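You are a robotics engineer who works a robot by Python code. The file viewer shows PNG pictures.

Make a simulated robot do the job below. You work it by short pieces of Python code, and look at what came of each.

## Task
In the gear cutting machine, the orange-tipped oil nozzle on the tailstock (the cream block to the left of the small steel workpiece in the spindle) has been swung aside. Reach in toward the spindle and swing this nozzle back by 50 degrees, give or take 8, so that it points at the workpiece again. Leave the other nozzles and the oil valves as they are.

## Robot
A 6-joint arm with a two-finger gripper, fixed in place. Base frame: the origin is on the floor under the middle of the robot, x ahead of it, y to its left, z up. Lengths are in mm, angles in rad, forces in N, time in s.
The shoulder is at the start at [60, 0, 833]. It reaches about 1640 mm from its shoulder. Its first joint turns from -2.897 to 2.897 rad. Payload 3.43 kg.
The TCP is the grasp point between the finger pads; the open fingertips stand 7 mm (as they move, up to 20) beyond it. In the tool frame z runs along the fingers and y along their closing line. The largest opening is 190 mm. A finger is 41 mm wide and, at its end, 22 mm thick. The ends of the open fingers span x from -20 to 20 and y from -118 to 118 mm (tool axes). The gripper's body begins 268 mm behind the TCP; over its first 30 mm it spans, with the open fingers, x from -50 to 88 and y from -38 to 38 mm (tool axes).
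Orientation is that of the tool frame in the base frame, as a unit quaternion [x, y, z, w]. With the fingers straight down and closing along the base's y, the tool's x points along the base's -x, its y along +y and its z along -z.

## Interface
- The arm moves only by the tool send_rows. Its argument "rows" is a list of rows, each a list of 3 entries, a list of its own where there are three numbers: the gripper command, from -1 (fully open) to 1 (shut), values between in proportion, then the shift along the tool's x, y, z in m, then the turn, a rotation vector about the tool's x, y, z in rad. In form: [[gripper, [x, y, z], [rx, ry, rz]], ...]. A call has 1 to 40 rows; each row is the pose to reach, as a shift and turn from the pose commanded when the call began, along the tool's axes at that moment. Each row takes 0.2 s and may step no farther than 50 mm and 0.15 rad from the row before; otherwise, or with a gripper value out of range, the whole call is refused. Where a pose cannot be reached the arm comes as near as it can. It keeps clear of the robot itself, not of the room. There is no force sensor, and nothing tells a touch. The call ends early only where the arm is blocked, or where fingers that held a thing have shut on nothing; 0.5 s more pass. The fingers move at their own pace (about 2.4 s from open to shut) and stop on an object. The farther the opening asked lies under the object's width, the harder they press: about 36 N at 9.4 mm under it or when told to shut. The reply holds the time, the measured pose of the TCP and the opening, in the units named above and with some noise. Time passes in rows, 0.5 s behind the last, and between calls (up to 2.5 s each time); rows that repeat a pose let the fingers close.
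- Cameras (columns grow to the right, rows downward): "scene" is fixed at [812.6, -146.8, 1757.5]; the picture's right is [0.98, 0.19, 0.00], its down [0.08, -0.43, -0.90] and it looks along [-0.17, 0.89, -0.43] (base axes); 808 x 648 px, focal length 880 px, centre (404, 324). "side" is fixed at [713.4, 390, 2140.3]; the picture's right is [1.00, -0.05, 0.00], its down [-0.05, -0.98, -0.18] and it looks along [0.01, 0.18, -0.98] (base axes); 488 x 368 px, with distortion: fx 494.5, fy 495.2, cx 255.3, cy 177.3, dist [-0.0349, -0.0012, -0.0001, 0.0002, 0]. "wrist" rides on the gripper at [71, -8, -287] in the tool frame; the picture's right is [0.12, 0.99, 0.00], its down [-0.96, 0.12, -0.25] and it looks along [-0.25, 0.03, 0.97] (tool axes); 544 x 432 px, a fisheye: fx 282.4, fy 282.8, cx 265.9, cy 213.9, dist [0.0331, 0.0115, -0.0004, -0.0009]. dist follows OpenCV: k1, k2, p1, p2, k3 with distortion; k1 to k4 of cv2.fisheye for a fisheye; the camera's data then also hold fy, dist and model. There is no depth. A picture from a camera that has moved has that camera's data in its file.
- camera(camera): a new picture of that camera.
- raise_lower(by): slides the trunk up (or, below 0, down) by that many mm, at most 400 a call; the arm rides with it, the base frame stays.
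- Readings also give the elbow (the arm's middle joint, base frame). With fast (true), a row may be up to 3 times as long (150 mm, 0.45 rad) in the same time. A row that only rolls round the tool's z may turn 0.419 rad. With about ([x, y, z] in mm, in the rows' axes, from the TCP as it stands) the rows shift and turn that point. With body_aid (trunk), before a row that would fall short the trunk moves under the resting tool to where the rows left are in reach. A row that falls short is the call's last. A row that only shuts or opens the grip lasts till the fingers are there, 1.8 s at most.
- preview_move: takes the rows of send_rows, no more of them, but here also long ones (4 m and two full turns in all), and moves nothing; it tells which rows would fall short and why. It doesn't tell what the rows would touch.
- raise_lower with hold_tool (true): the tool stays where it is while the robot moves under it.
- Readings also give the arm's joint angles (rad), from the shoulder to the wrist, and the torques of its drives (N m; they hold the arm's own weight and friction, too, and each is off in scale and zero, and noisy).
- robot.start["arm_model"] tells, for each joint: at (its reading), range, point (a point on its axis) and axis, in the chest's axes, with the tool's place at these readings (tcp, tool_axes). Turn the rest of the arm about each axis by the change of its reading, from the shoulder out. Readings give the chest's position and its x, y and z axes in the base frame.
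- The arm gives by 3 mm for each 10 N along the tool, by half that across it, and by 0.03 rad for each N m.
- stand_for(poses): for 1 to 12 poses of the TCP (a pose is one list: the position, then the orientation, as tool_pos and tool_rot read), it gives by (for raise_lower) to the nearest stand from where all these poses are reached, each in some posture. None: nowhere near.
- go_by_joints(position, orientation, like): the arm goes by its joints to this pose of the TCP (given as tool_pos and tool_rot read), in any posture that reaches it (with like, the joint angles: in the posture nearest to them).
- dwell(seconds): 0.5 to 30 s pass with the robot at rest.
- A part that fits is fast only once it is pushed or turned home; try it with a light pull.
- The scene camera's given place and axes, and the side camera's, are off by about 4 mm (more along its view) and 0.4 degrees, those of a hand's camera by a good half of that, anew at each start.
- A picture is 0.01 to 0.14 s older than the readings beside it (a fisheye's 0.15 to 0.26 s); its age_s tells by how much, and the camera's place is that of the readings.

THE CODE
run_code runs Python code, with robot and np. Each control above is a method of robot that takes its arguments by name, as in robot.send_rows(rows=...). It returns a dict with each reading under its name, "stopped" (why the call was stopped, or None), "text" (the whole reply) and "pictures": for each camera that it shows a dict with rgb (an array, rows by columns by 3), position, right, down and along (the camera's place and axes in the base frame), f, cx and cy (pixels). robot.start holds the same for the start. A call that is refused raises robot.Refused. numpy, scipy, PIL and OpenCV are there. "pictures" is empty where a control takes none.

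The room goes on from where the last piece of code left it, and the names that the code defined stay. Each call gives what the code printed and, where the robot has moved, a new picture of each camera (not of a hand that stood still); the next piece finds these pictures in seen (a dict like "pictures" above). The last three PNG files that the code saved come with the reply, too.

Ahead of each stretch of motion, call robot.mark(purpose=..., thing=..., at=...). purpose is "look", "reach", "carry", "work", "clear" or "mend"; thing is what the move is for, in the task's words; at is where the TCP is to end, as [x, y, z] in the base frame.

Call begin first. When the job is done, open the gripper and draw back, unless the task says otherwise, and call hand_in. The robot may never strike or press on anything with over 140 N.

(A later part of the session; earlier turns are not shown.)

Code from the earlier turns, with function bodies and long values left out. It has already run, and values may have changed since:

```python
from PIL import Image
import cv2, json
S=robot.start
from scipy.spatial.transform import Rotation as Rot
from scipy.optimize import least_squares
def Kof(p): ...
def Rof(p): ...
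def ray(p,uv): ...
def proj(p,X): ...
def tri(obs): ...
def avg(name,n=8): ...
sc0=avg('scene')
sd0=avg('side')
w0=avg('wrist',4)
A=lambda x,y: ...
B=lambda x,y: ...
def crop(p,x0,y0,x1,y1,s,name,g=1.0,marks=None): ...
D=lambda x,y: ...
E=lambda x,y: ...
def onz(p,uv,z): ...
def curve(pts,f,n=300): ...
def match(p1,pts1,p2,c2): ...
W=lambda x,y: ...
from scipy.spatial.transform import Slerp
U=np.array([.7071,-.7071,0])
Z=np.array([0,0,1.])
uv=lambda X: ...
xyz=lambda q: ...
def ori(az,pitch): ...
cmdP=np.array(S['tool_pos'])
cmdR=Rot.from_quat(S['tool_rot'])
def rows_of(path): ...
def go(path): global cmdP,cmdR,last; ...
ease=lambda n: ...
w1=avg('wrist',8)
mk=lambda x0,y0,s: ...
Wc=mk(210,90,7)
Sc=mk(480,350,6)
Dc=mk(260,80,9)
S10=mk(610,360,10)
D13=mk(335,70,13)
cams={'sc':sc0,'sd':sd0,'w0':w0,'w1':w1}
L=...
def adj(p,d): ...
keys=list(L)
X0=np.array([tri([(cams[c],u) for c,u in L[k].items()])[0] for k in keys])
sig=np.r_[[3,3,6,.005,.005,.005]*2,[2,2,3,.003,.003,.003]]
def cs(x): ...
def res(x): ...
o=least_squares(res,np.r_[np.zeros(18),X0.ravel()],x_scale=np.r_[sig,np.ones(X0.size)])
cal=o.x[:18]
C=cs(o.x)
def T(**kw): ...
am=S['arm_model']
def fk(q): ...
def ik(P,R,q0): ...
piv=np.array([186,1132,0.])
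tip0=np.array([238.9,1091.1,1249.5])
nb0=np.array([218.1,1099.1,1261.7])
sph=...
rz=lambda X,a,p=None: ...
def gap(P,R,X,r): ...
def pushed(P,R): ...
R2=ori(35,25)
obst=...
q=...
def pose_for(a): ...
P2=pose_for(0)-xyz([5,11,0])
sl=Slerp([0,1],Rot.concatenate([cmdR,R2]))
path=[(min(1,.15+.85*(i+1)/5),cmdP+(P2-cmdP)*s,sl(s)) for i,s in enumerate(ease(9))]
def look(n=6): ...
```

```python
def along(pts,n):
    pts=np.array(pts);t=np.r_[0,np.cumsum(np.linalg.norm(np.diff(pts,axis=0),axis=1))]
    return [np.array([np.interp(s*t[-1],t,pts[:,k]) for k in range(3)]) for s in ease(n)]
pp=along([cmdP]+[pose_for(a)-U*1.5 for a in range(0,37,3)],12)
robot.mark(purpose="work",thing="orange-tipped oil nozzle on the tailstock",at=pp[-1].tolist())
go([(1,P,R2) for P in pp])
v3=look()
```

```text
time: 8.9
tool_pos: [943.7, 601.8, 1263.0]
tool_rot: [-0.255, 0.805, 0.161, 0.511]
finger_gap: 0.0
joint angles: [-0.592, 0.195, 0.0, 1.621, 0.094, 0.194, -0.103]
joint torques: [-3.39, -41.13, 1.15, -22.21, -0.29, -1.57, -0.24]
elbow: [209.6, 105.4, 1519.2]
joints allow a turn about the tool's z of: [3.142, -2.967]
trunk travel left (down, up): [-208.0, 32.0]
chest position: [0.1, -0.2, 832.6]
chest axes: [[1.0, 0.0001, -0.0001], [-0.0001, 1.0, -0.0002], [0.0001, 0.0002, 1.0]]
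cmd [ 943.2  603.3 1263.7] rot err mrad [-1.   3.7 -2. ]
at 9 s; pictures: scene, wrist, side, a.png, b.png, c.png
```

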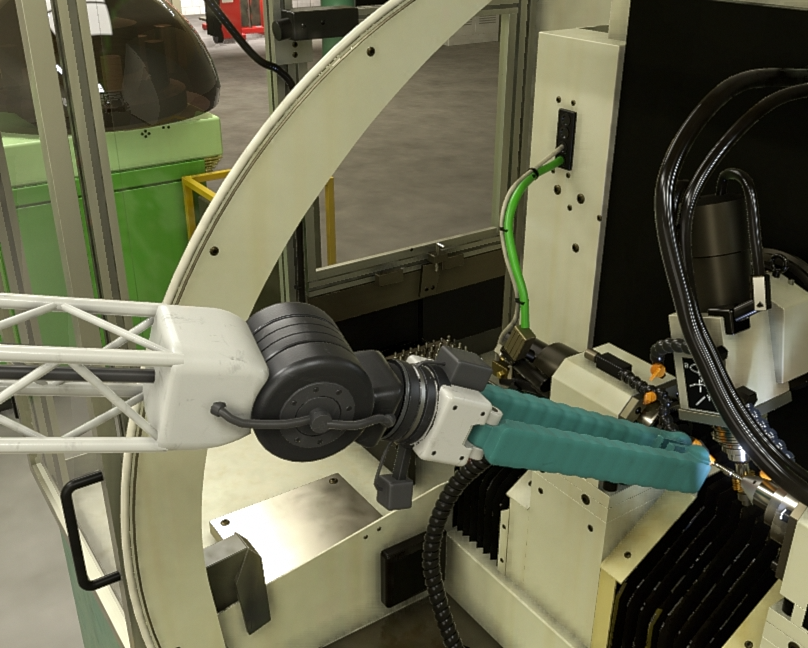

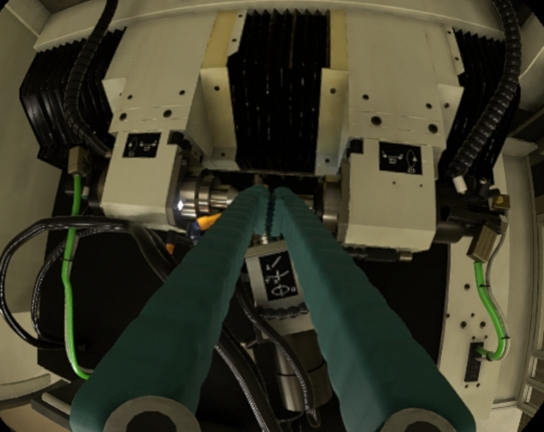

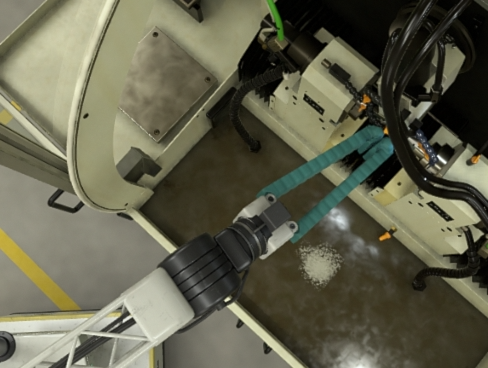

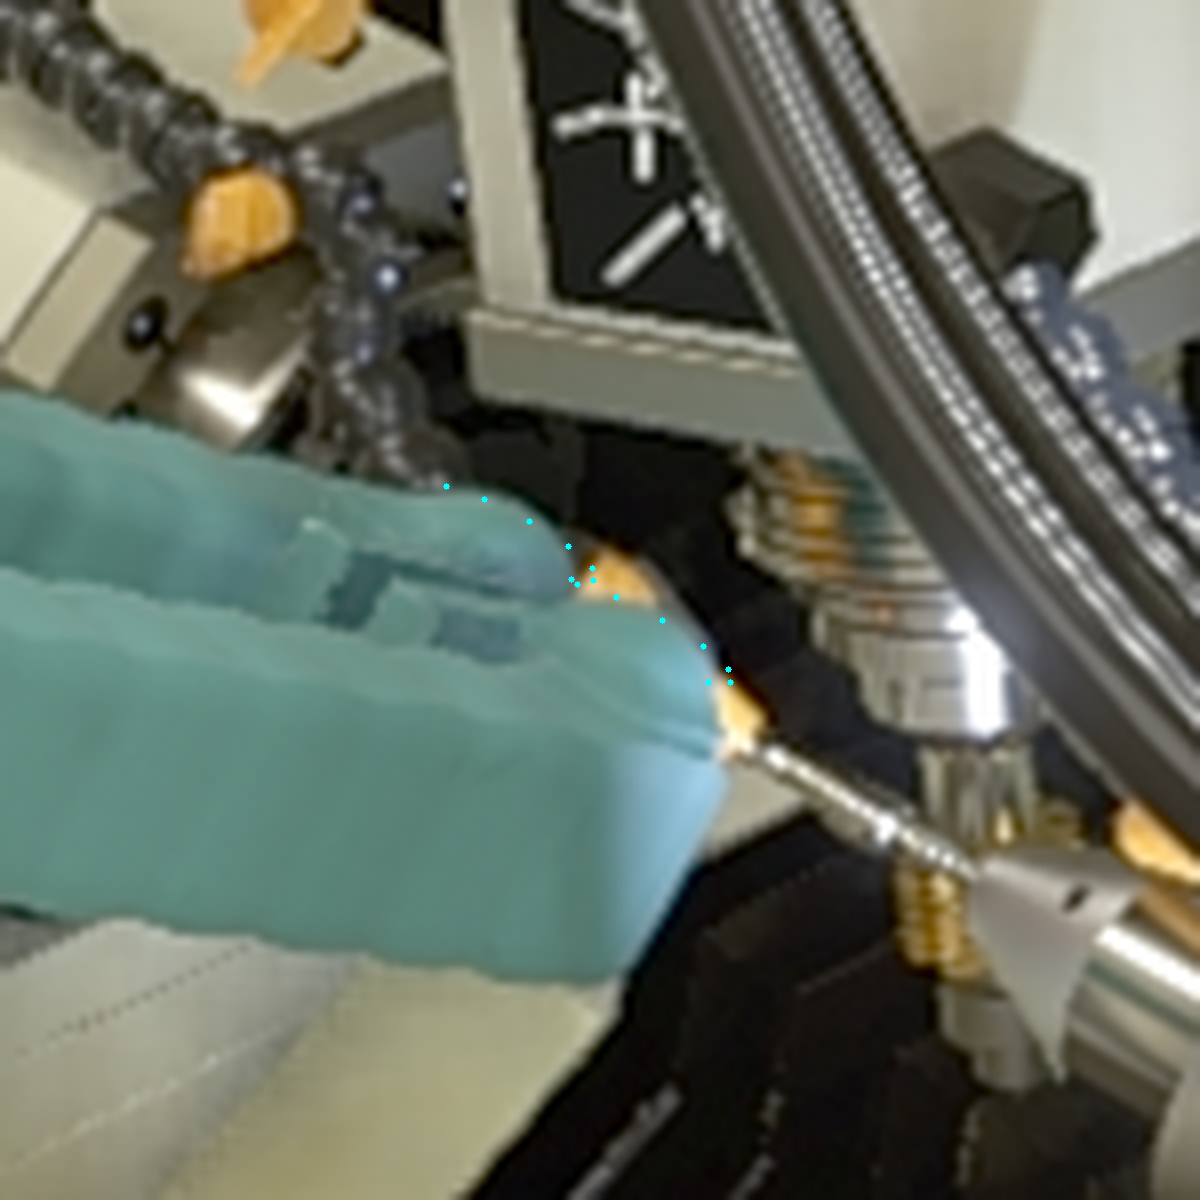

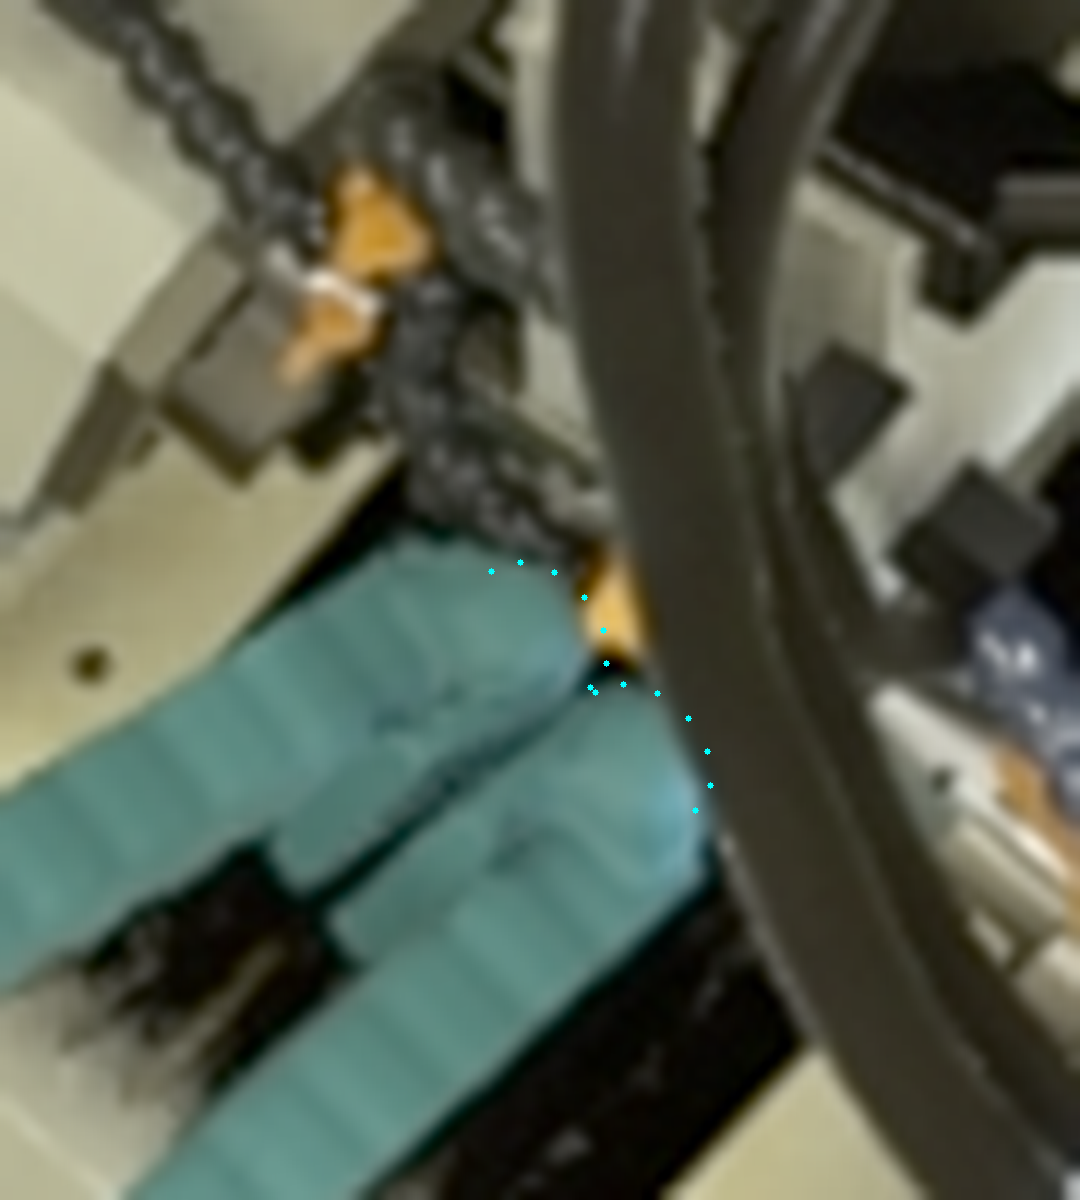

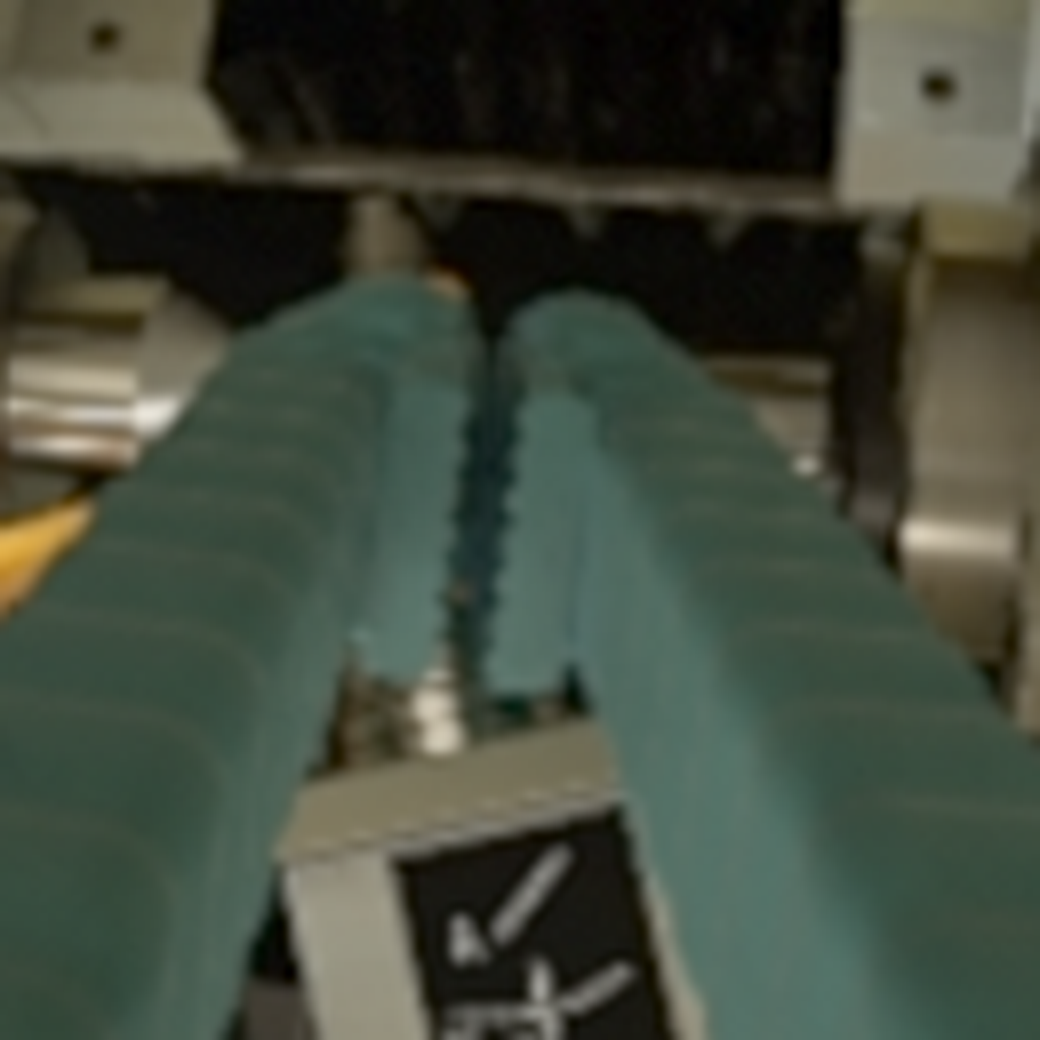

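```python
S8=mk(620,370,8);D12=mk(335,80,12)
t3=uv(onz(C['sc'],S8(745,735),tip0[2]));print('tip',t3)
print('pivot ball',T(sc=S8(352,325),w1=Wc(560,785)),T(sc=S8(352,325),sd=D12(412,365),w1=Wc(560,785)))
print('fixed ball',T(sc=S8(362,265),w1=Wc(565,815)))
for p in [(186,1132),(189,1129),(191,1126),(192,1123),(194,1124)]:
    a=tip0[:2]-p;b=t3[:2]-p
    print(p,np.linalg.norm(a),np.linalg.norm(b),np.degrees(np.arctan2(b[1],b[0])-np.arctan2(a[1],a[0])))
def multi(ps,box,s,name,g=.5):
    ims=[]
    for p in ps:
        crop(p,*box,s,'/tmp/t.png',g);ims.append(np.array(Image.open('/tmp/t.png')))
    Image.fromarray(np.hstack(ims)).save(name)
multi([sc0,v3[0]],(640,380,690,445),14,'a.png',.45)
multi([sd0,v3[1]],(352,92,392,142),18,'b.png',.45)
multi([w1],(250,165,310,225),16,'c.png',.4)
```

```text
tip [ 253.6 1136.2 1249.5]
pivot ball (array([ 189.3, 1132.1, 1279. ]), [0.8, 0.8]) (array([ 190.6, 1129.6, 1279.7]), [0.7, 1.5, 2.0])
fixed ball (array([ 187.4, 1135. , 1285.8]), [0.6, 0.6])
(186, 1132) 66.86718178598534 67.72972934833493 41.2866604957387
(189, 1129) 62.66115223964532 65.00064248399786 43.59972013950518
(191, 1126) 59.265673032540576 63.42748908304462 45.35473656110779
(192, 1123) 56.720543015736425 63.00162523094469 46.34038445372488
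(194, 1124) 55.66345300104914 60.838822579738135 47.82431775853213
at 9 s; pictures: b.png, t.png, c.png
```

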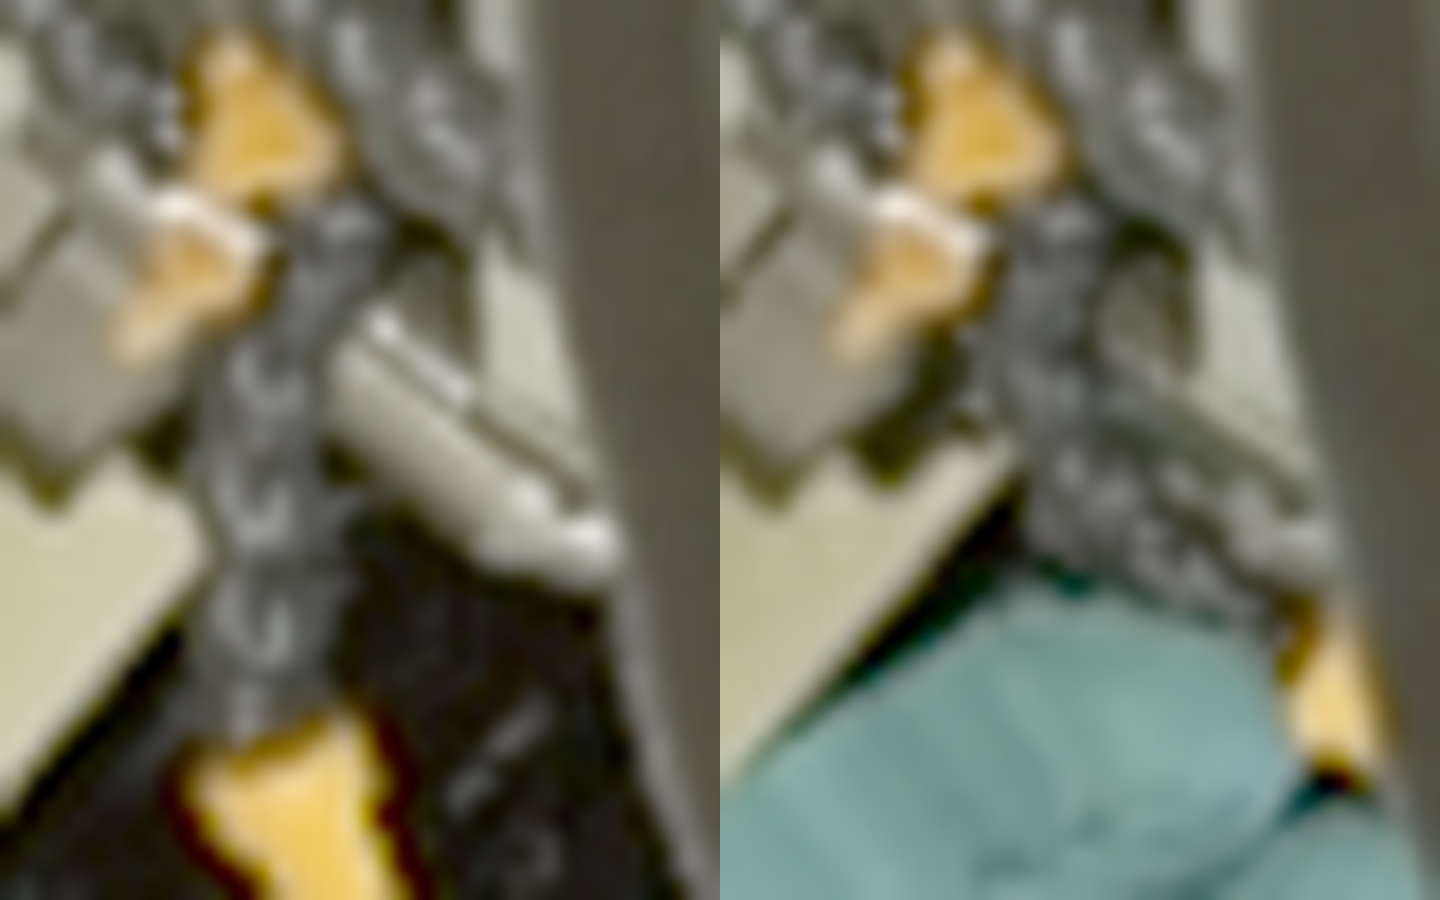

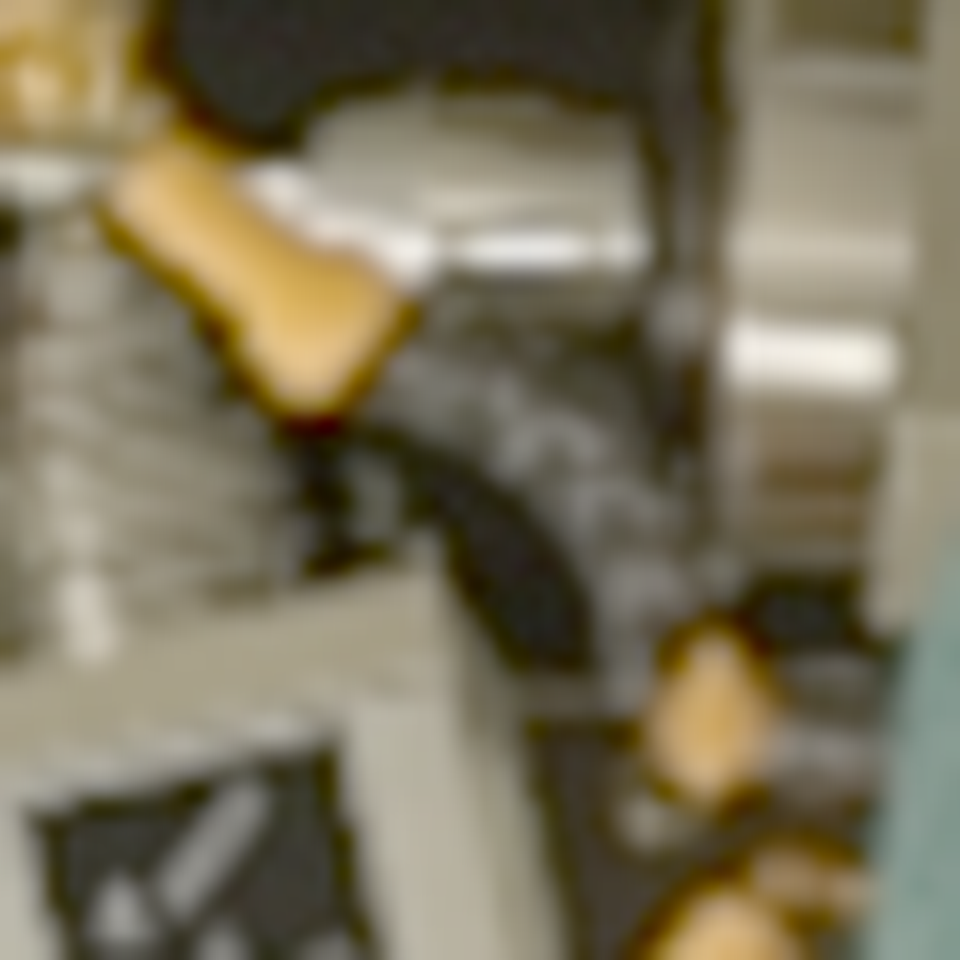

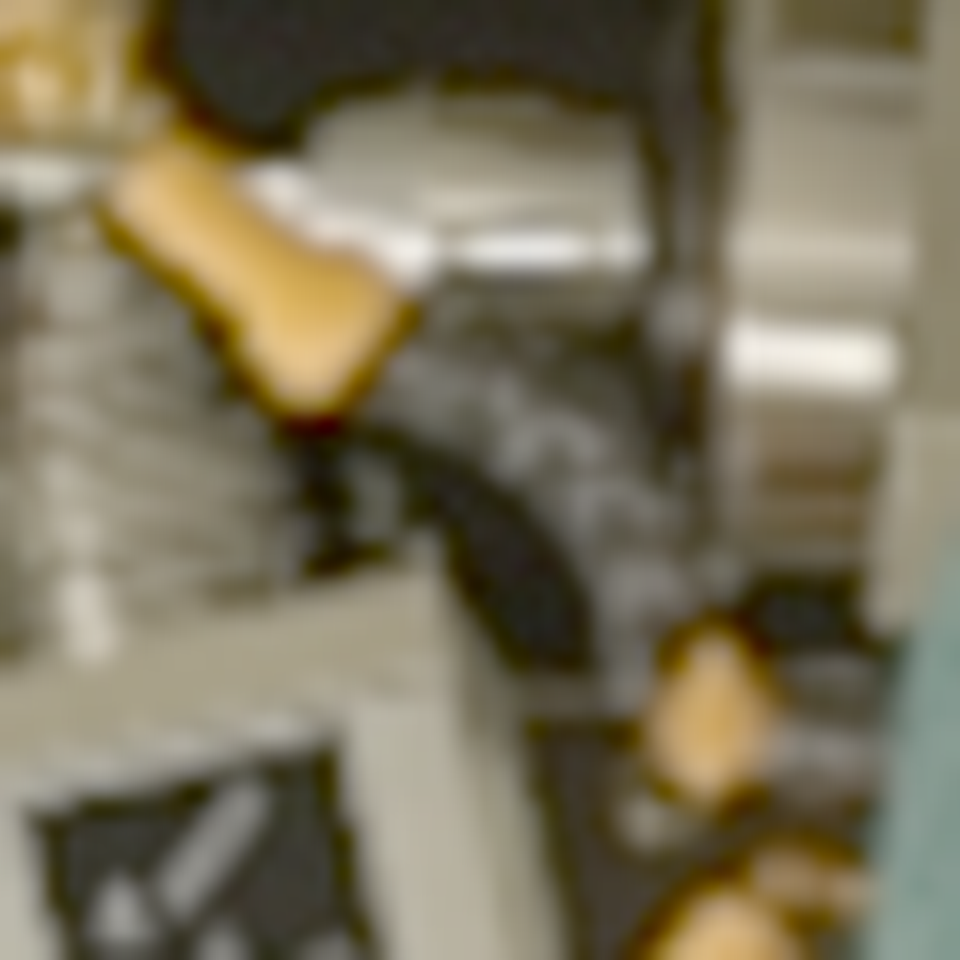

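```python
pv=np.array([188,1133,0.])
ax=(tip0-nb0)/np.linalg.norm(tip0-nb0);e1=np.cross(ax,Z);e1/=np.linalg.norm(e1);e2=np.cross(ax,e1)
ring=lambda c,r:[c+r*(np.cos(t)*e1+np.sin(t)*e2) for t in np.linspace(0,6.28,20)]
model=np.array(ring(tip0,4.3)+ring(nb0,7.6))
def over(p,box,s,a,g=.65):
    x0,y0,x1,y1=box;im=(255*(np.clip(np.asarray(p['rgb'],float),0,255)/255)**g).astype(np.uint8)
    im=np.array(Image.fromarray(im).crop(box).resize(((x1-x0)*s,(y1-y0)*s),Image.LANCZOS))
    for u,v in proj(p,xyz(np.vstack([rz(model,a,pv),pv+[0,0,1283]]))): cv2.circle(im,(int((u+.5-x0)*s),int((v+.5-y0)*s)),2,(255,0,255),-1)
    return im
Image.fromarray(np.hstack([over(C['sc'],(640,390,730,480),9,0),over(v3[0],(640,390,730,480),9,41)])).save('a.png')
Image.fromarray(np.hstack([over(C['sd'],(350,95,405,155),14,0),over(v3[1],(350,95,405,155),14,41)])).save('b.png')
```

```text
at 9 s; pictures: a.png, b.png
```

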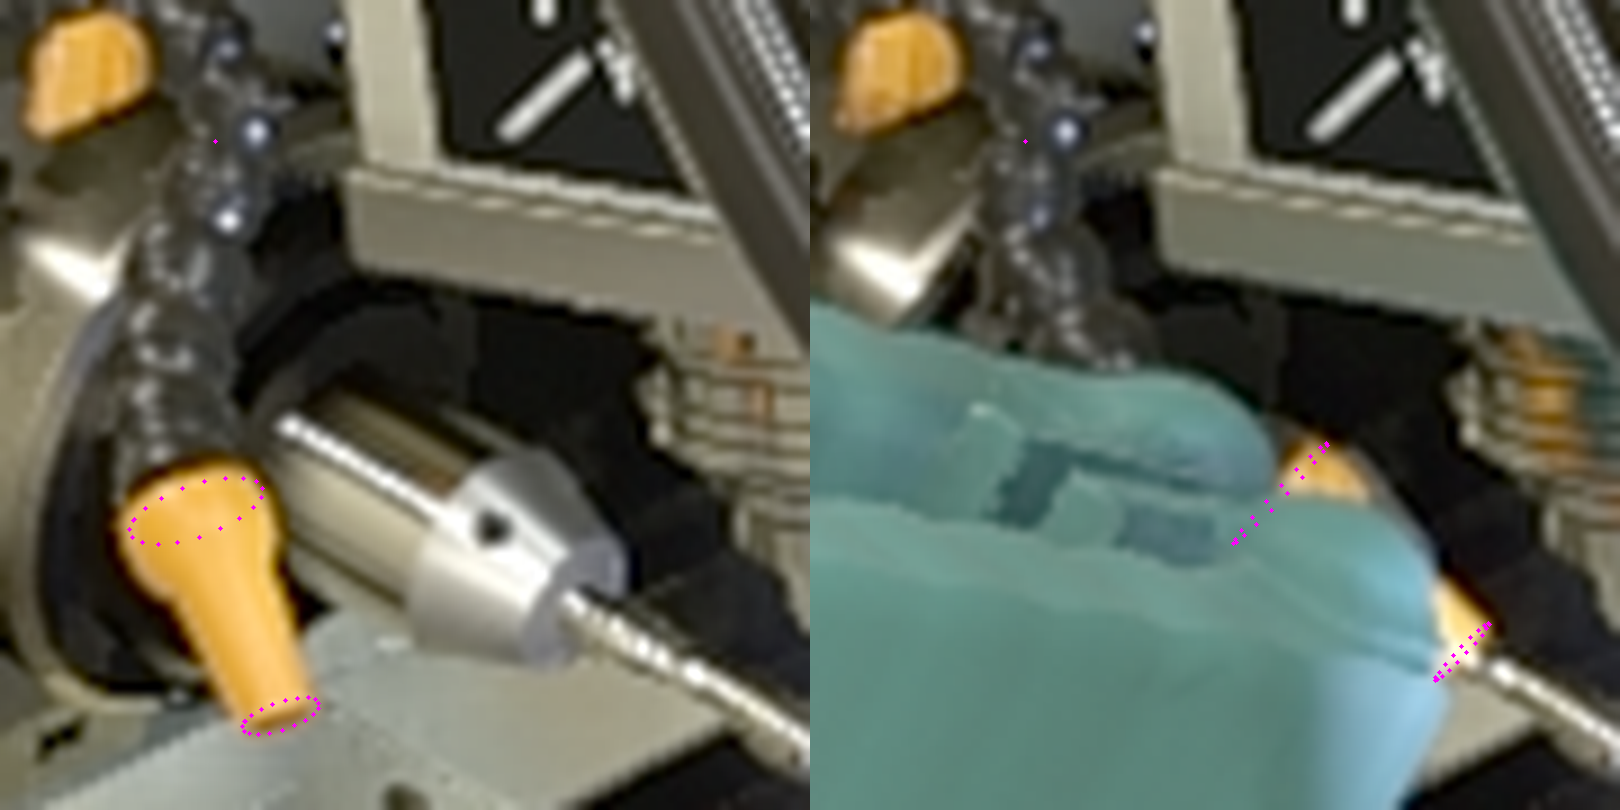

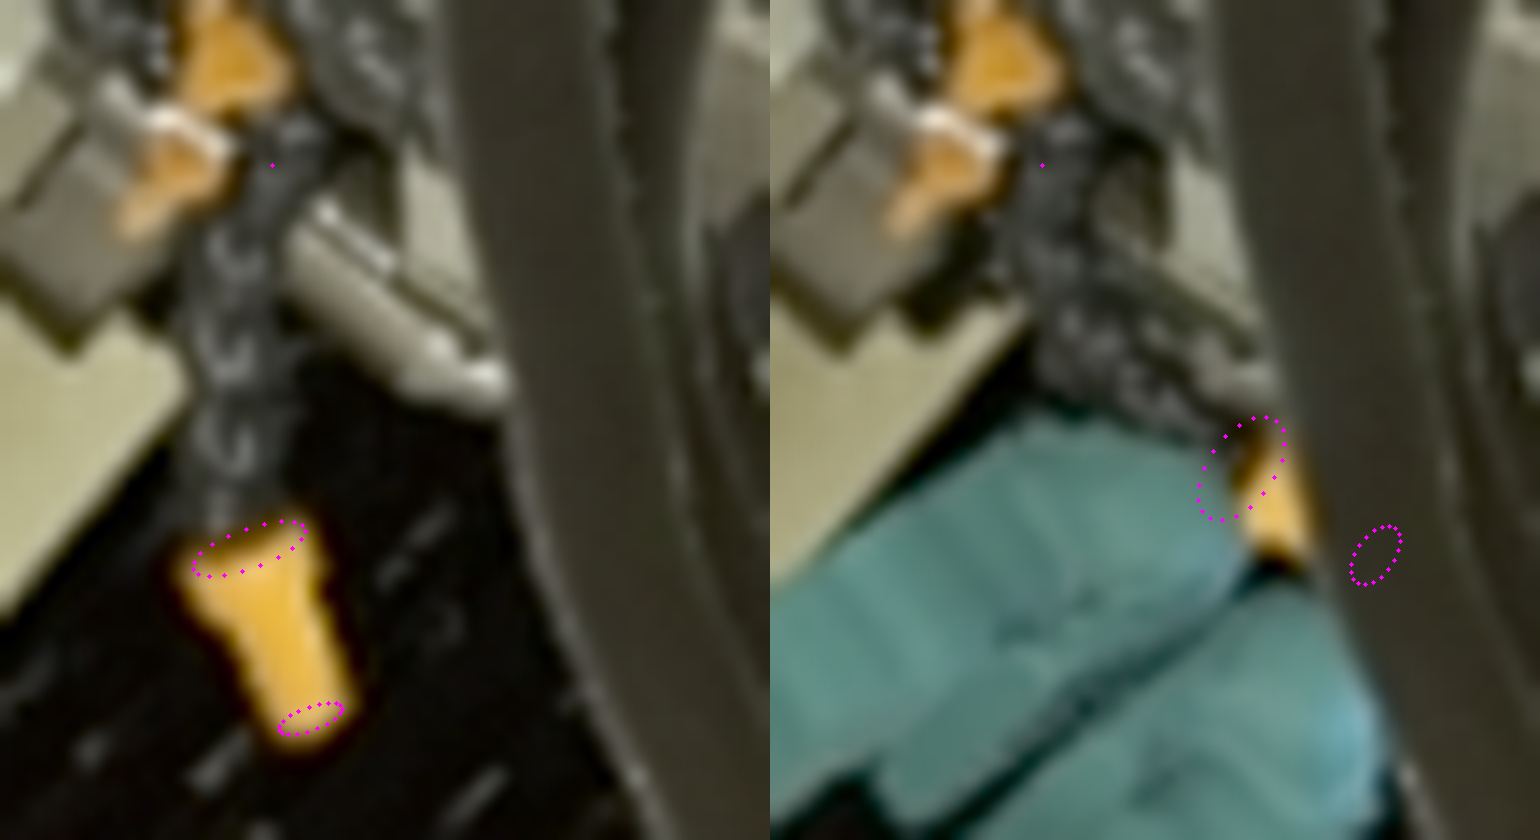

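```python
P4=cmdP+xyz([.8,6.3,0])
robot.mark(purpose="work",thing="orange-tipped oil nozzle on the tailstock",at=P4.tolist())
go([(1,P,R2) for P in along([cmdP,P4],4)])
v4=(adj(avg('scene',6),cal[:6]),adj(avg('side',6),cal[6:12]))
Image.fromarray(np.hstack([over(v4[0],(650,395,740,485),9,a) for a in(46,50)])).save('a.png')
Image.fromarray(np.hstack([over(v4[1],(350,95,405,155),14,a) for a in(46,50)])).save('b.png')
```

```text
time: 9.9
tool_pos: [948.3, 606.3, 1264.4]
tool_rot: [-0.255, 0.805, 0.161, 0.511]
finger_gap: 0.0
joint angles: [-0.592, 0.204, 0.0, 1.607, 0.091, 0.199, -0.099]
joint torques: [-2.93, -41.15, 2.69, -21.67, -0.29, -1.99, -0.21]
elbow: [221.9, 105.0, 1515.5]
joints allow a turn about the tool's z of: [3.142, -2.967]
trunk travel left (down, up): [-208.0, 32.0]
chest position: [0.0, -0.2, 832.6]
chest axes: [[1.0, 0.0, 0.0], [0.0, 1.0, -0.0002], [0.0, 0.0002, 1.0]]
cmd [ 948.2  607.2 1263.7] rot err mrad [-1.   3.7 -2. ]
at 10 s; pictures: scene, wrist, side, a.png, b.png
```

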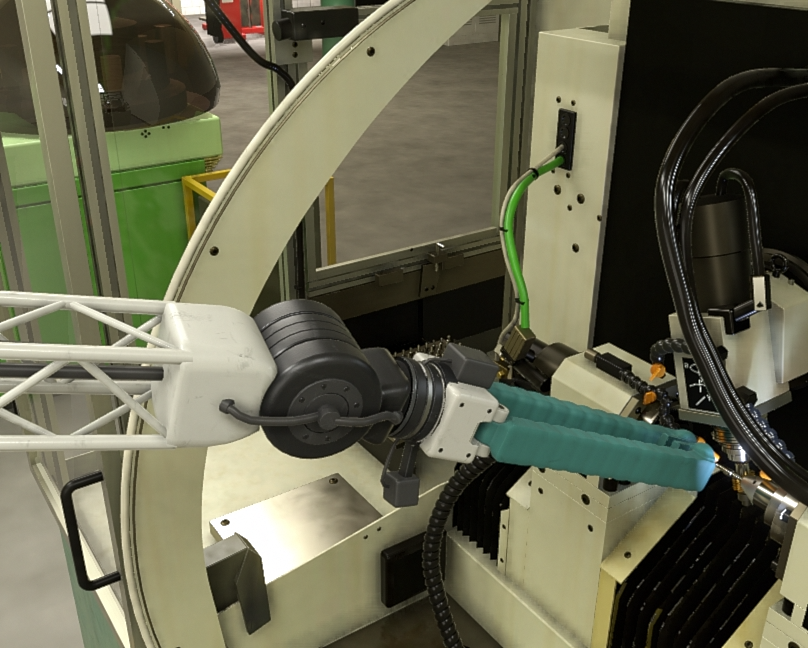

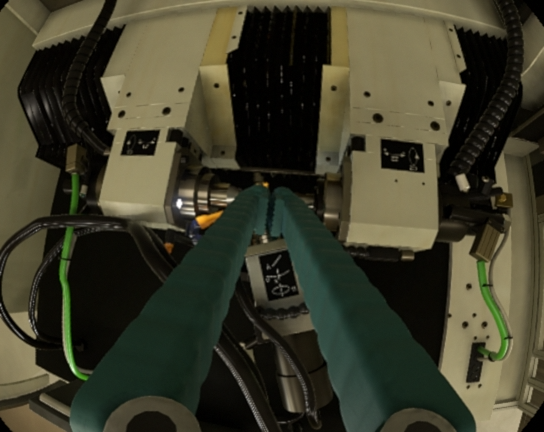

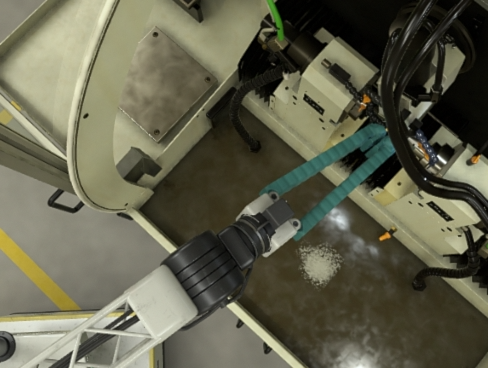

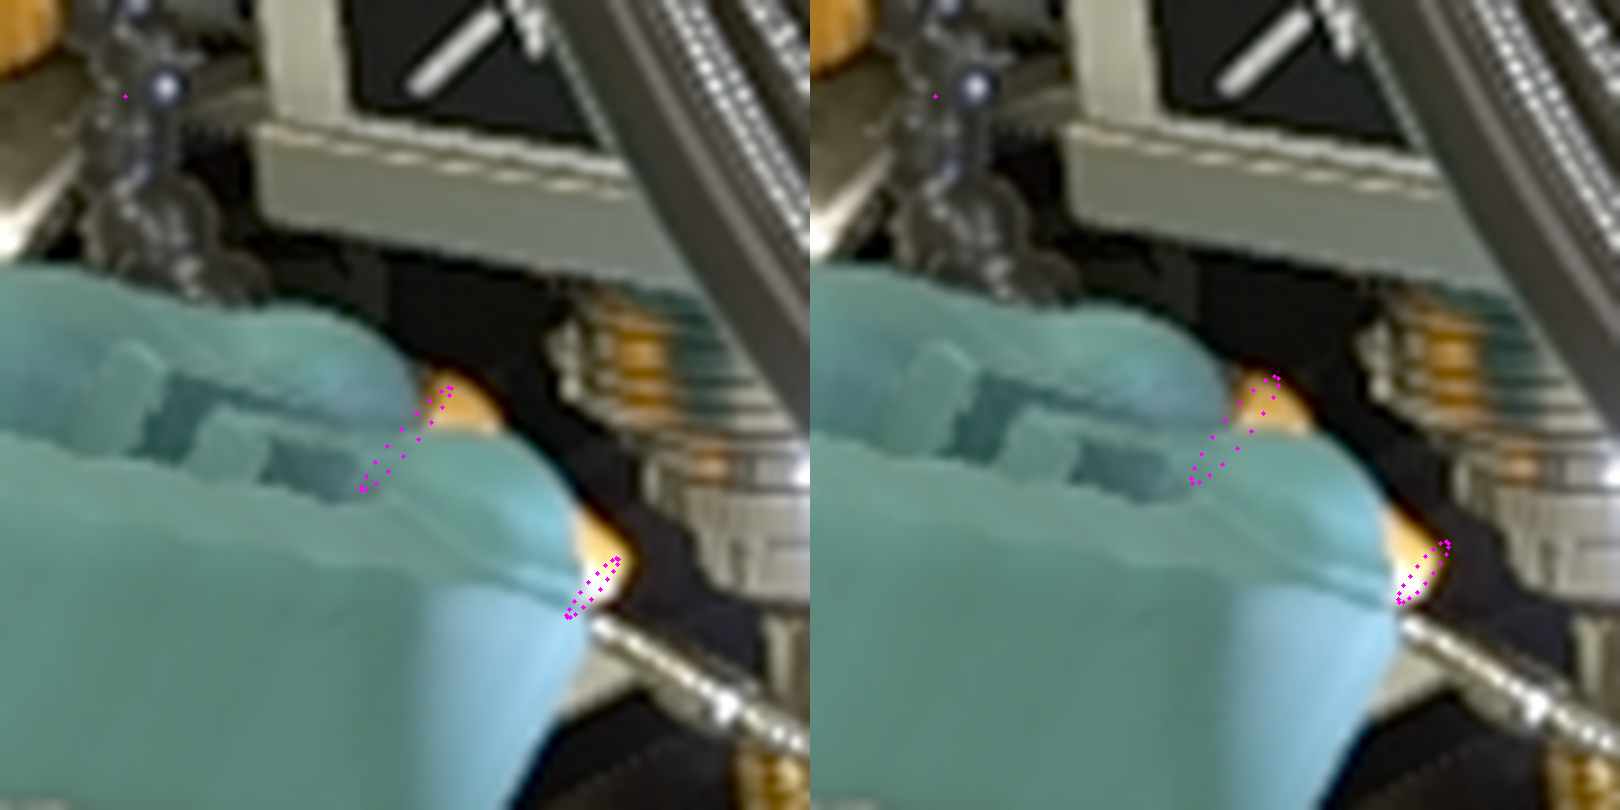

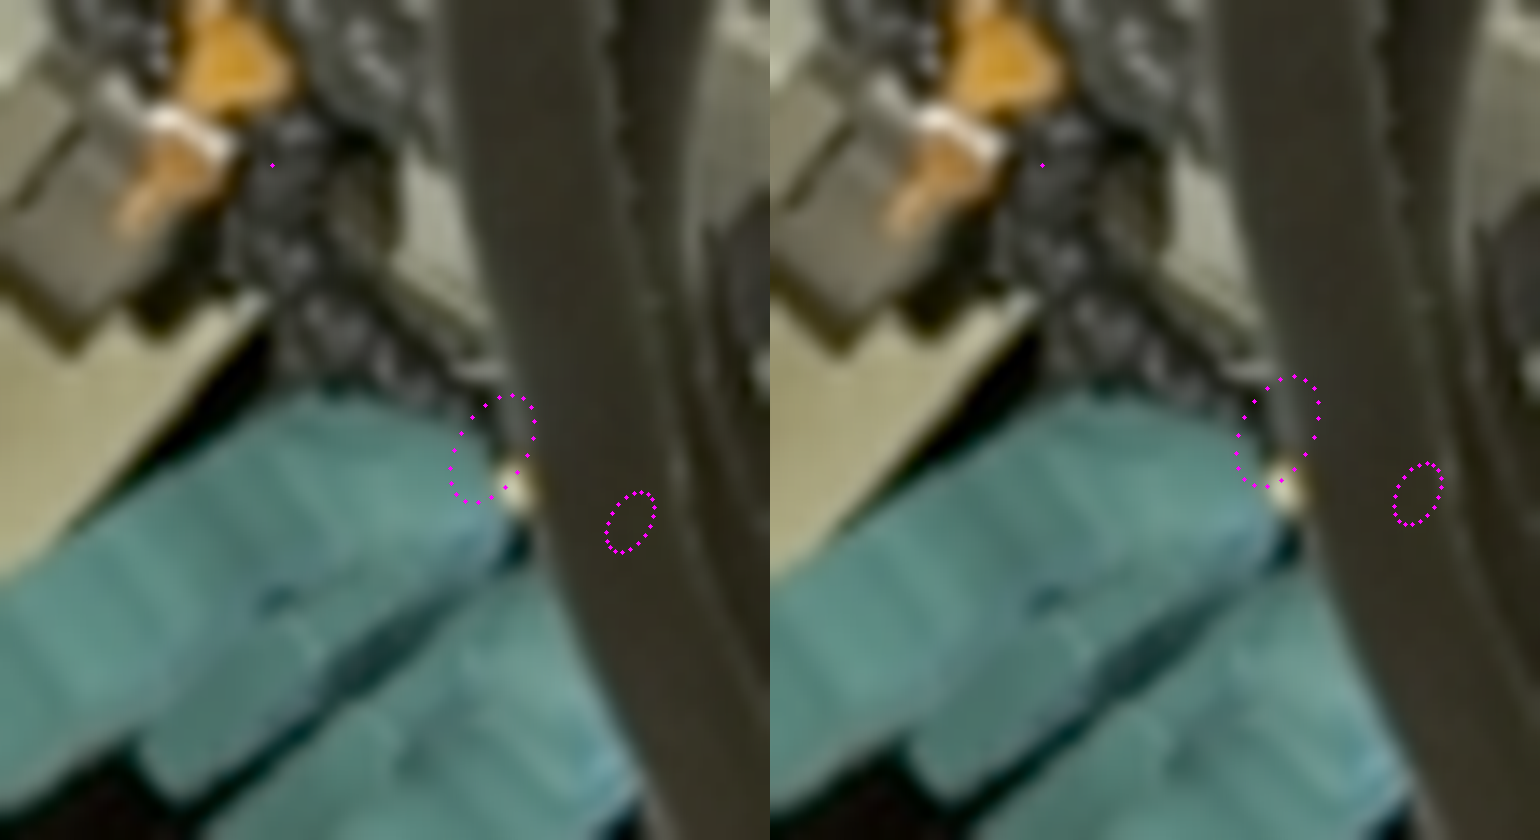

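```python
P5=cmdP-R2.apply([0,0,230])-U*10
path=[(float(np.clip(1-2*(i-4)/11,-1,1)),cmdP+(P5-cmdP)*s,R2) for i,s in enumerate(ease(16))]
q=ik(P5,R2,last['joint angles']);print([round(x,2) for x in q.tolist()]);assert q[5]>.1
robot.mark(purpose="clear",thing="orange-tipped oil nozzle on the tailstock",at=P5.tolist())
go(path)
v5=(adj(avg('scene',8),cal[:6]),adj(avg('side',8),cal[6:12]),adj(avg('wrist',8),cal[12:]))
Image.fromarray(np.hstack([over(C['sc'],(630,350,790,510),5,0),over(v5[0],(630,350,790,510),5,49)])).save('a.png')
Image.fromarray(np.hstack([over(C['sd'],(340,80,488,250),5,0),over(v5[1],(340,80,488,250),5,49)])).save('b.png')
Image.fromarray(np.hstack([over(v5[0],(650,395,740,485),9,49),over(v5[2],(220,135,310,225),9,49)])).save('c.png')
```

```text
[-0.61, -0.1, -0.0, 1.78, 0.01, 0.33, -0.01]
time: 13.5
tool_pos: [771.8, 493.2, 1361.0]
tool_rot: [-0.252, 0.804, 0.162, 0.513]
finger_gap: 189.6
joint angles: [-0.604, -0.103, 0.0, 1.777, 0.016, 0.332, -0.016]
joint torques: [-3.85, -15.93, 1.26, -22.17, -0.16, -1.63, -0.37]
elbow: [37.7, -15.6, 1542.5]
joints allow a turn about the tool's z of: [2.967, -2.967]
trunk travel left (down, up): [-208.0, 32.0]
chest position: [0.0, -0.3, 832.6]
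chest axes: [[1.0, 0.0, 0.0], [0.0, 1.0, -0.0001], [0.0, 0.0001, 1.0]]
cmd [ 770.4  494.7 1360.9] rot err mrad [ 1.1 -2.   2.7]
at 14 s; pictures: scene, wrist, side, a.png, b.png, c.png
```

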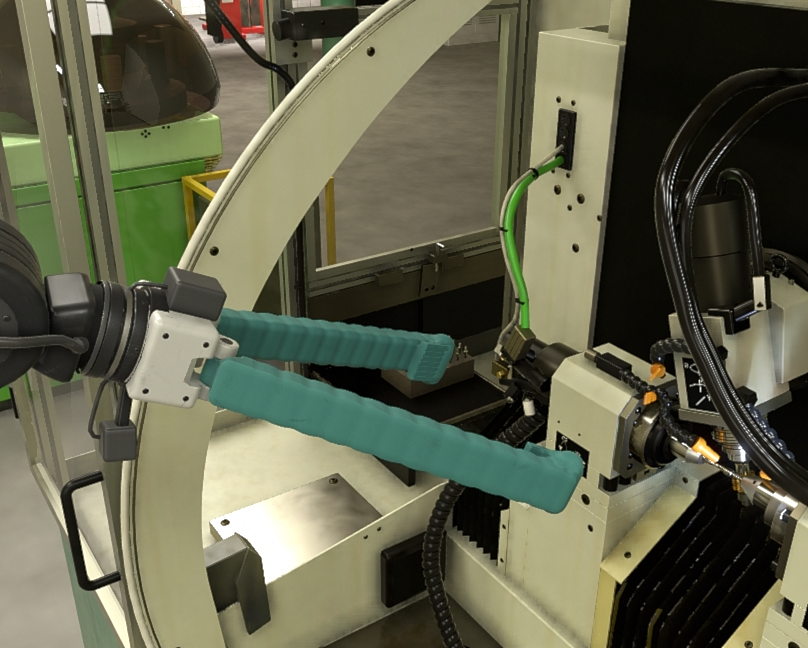

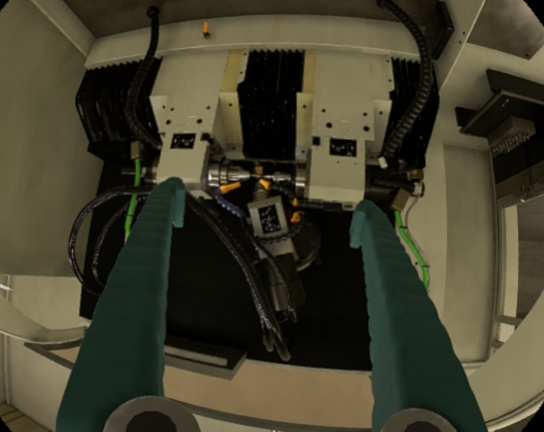

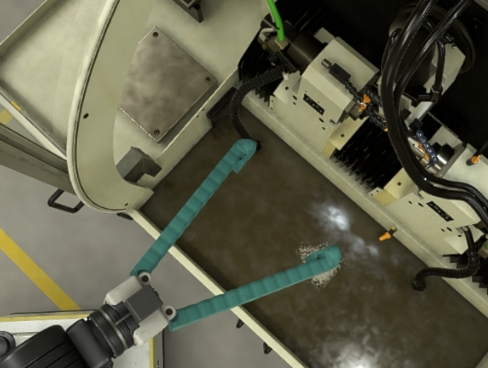

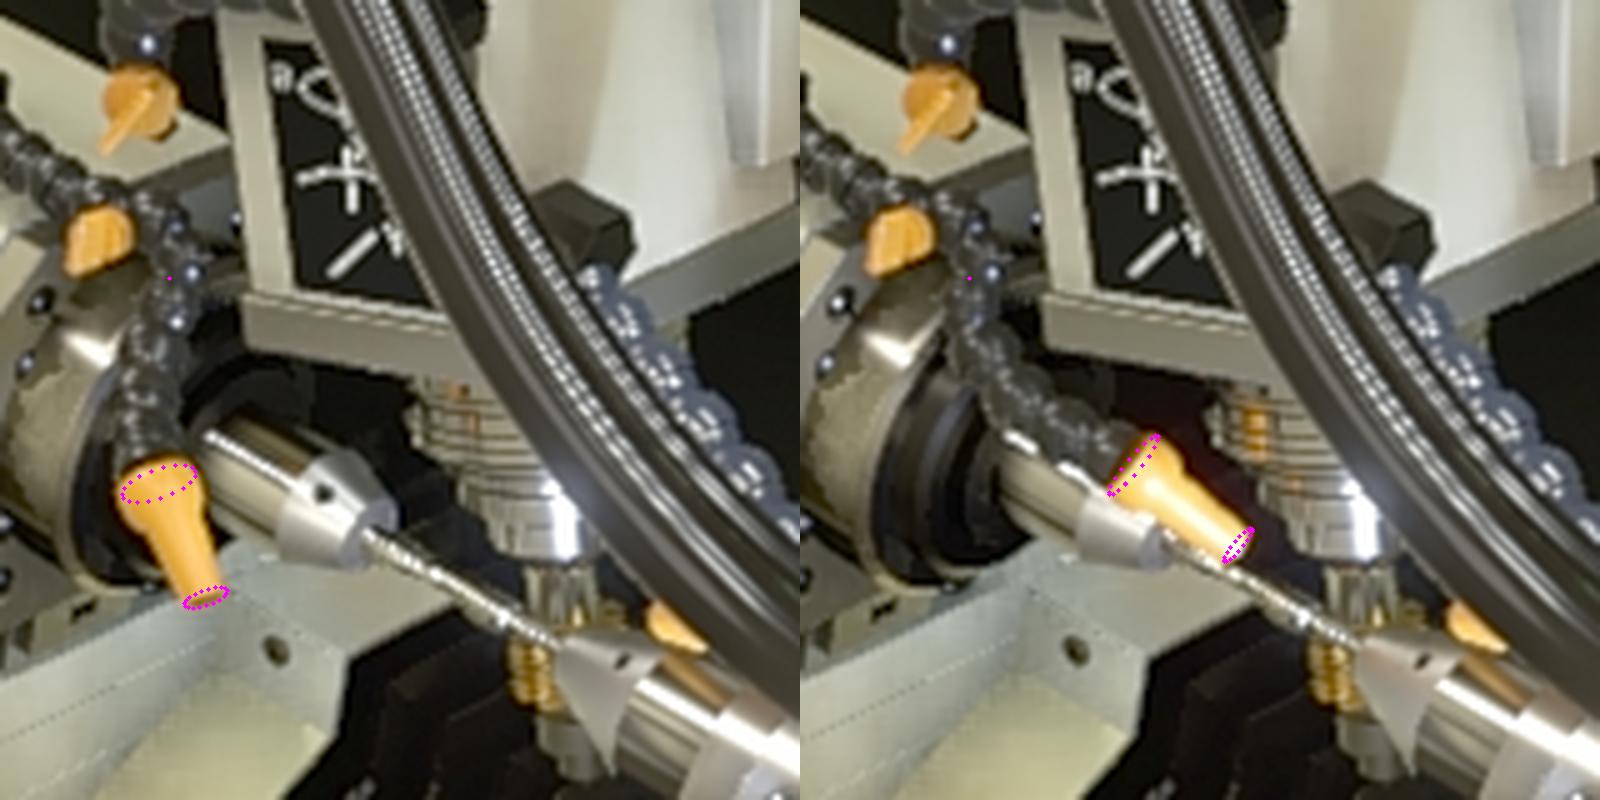

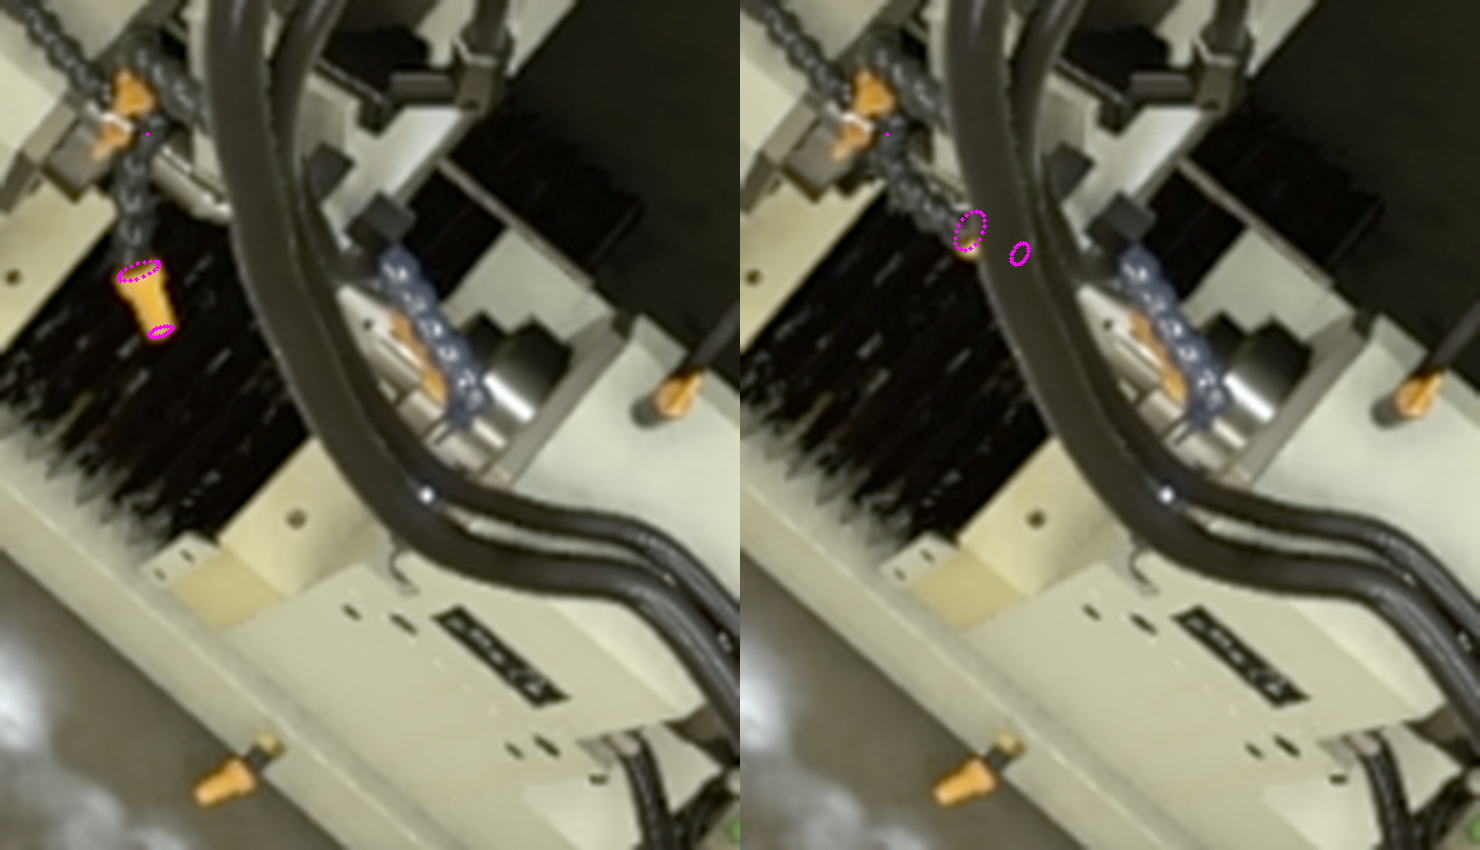

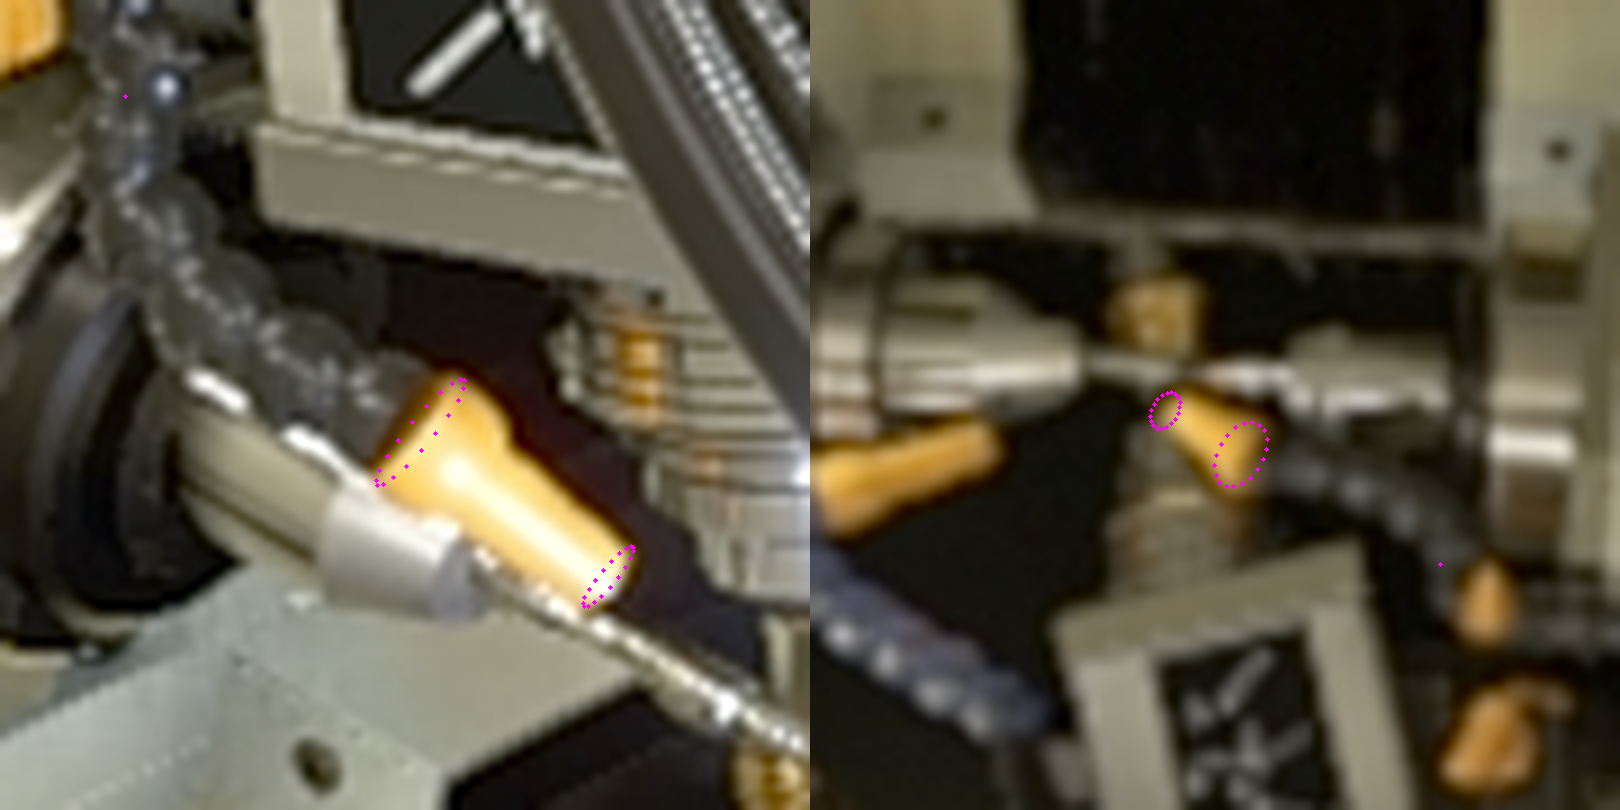

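Request:
hand_in()

```text
Handed in.
```

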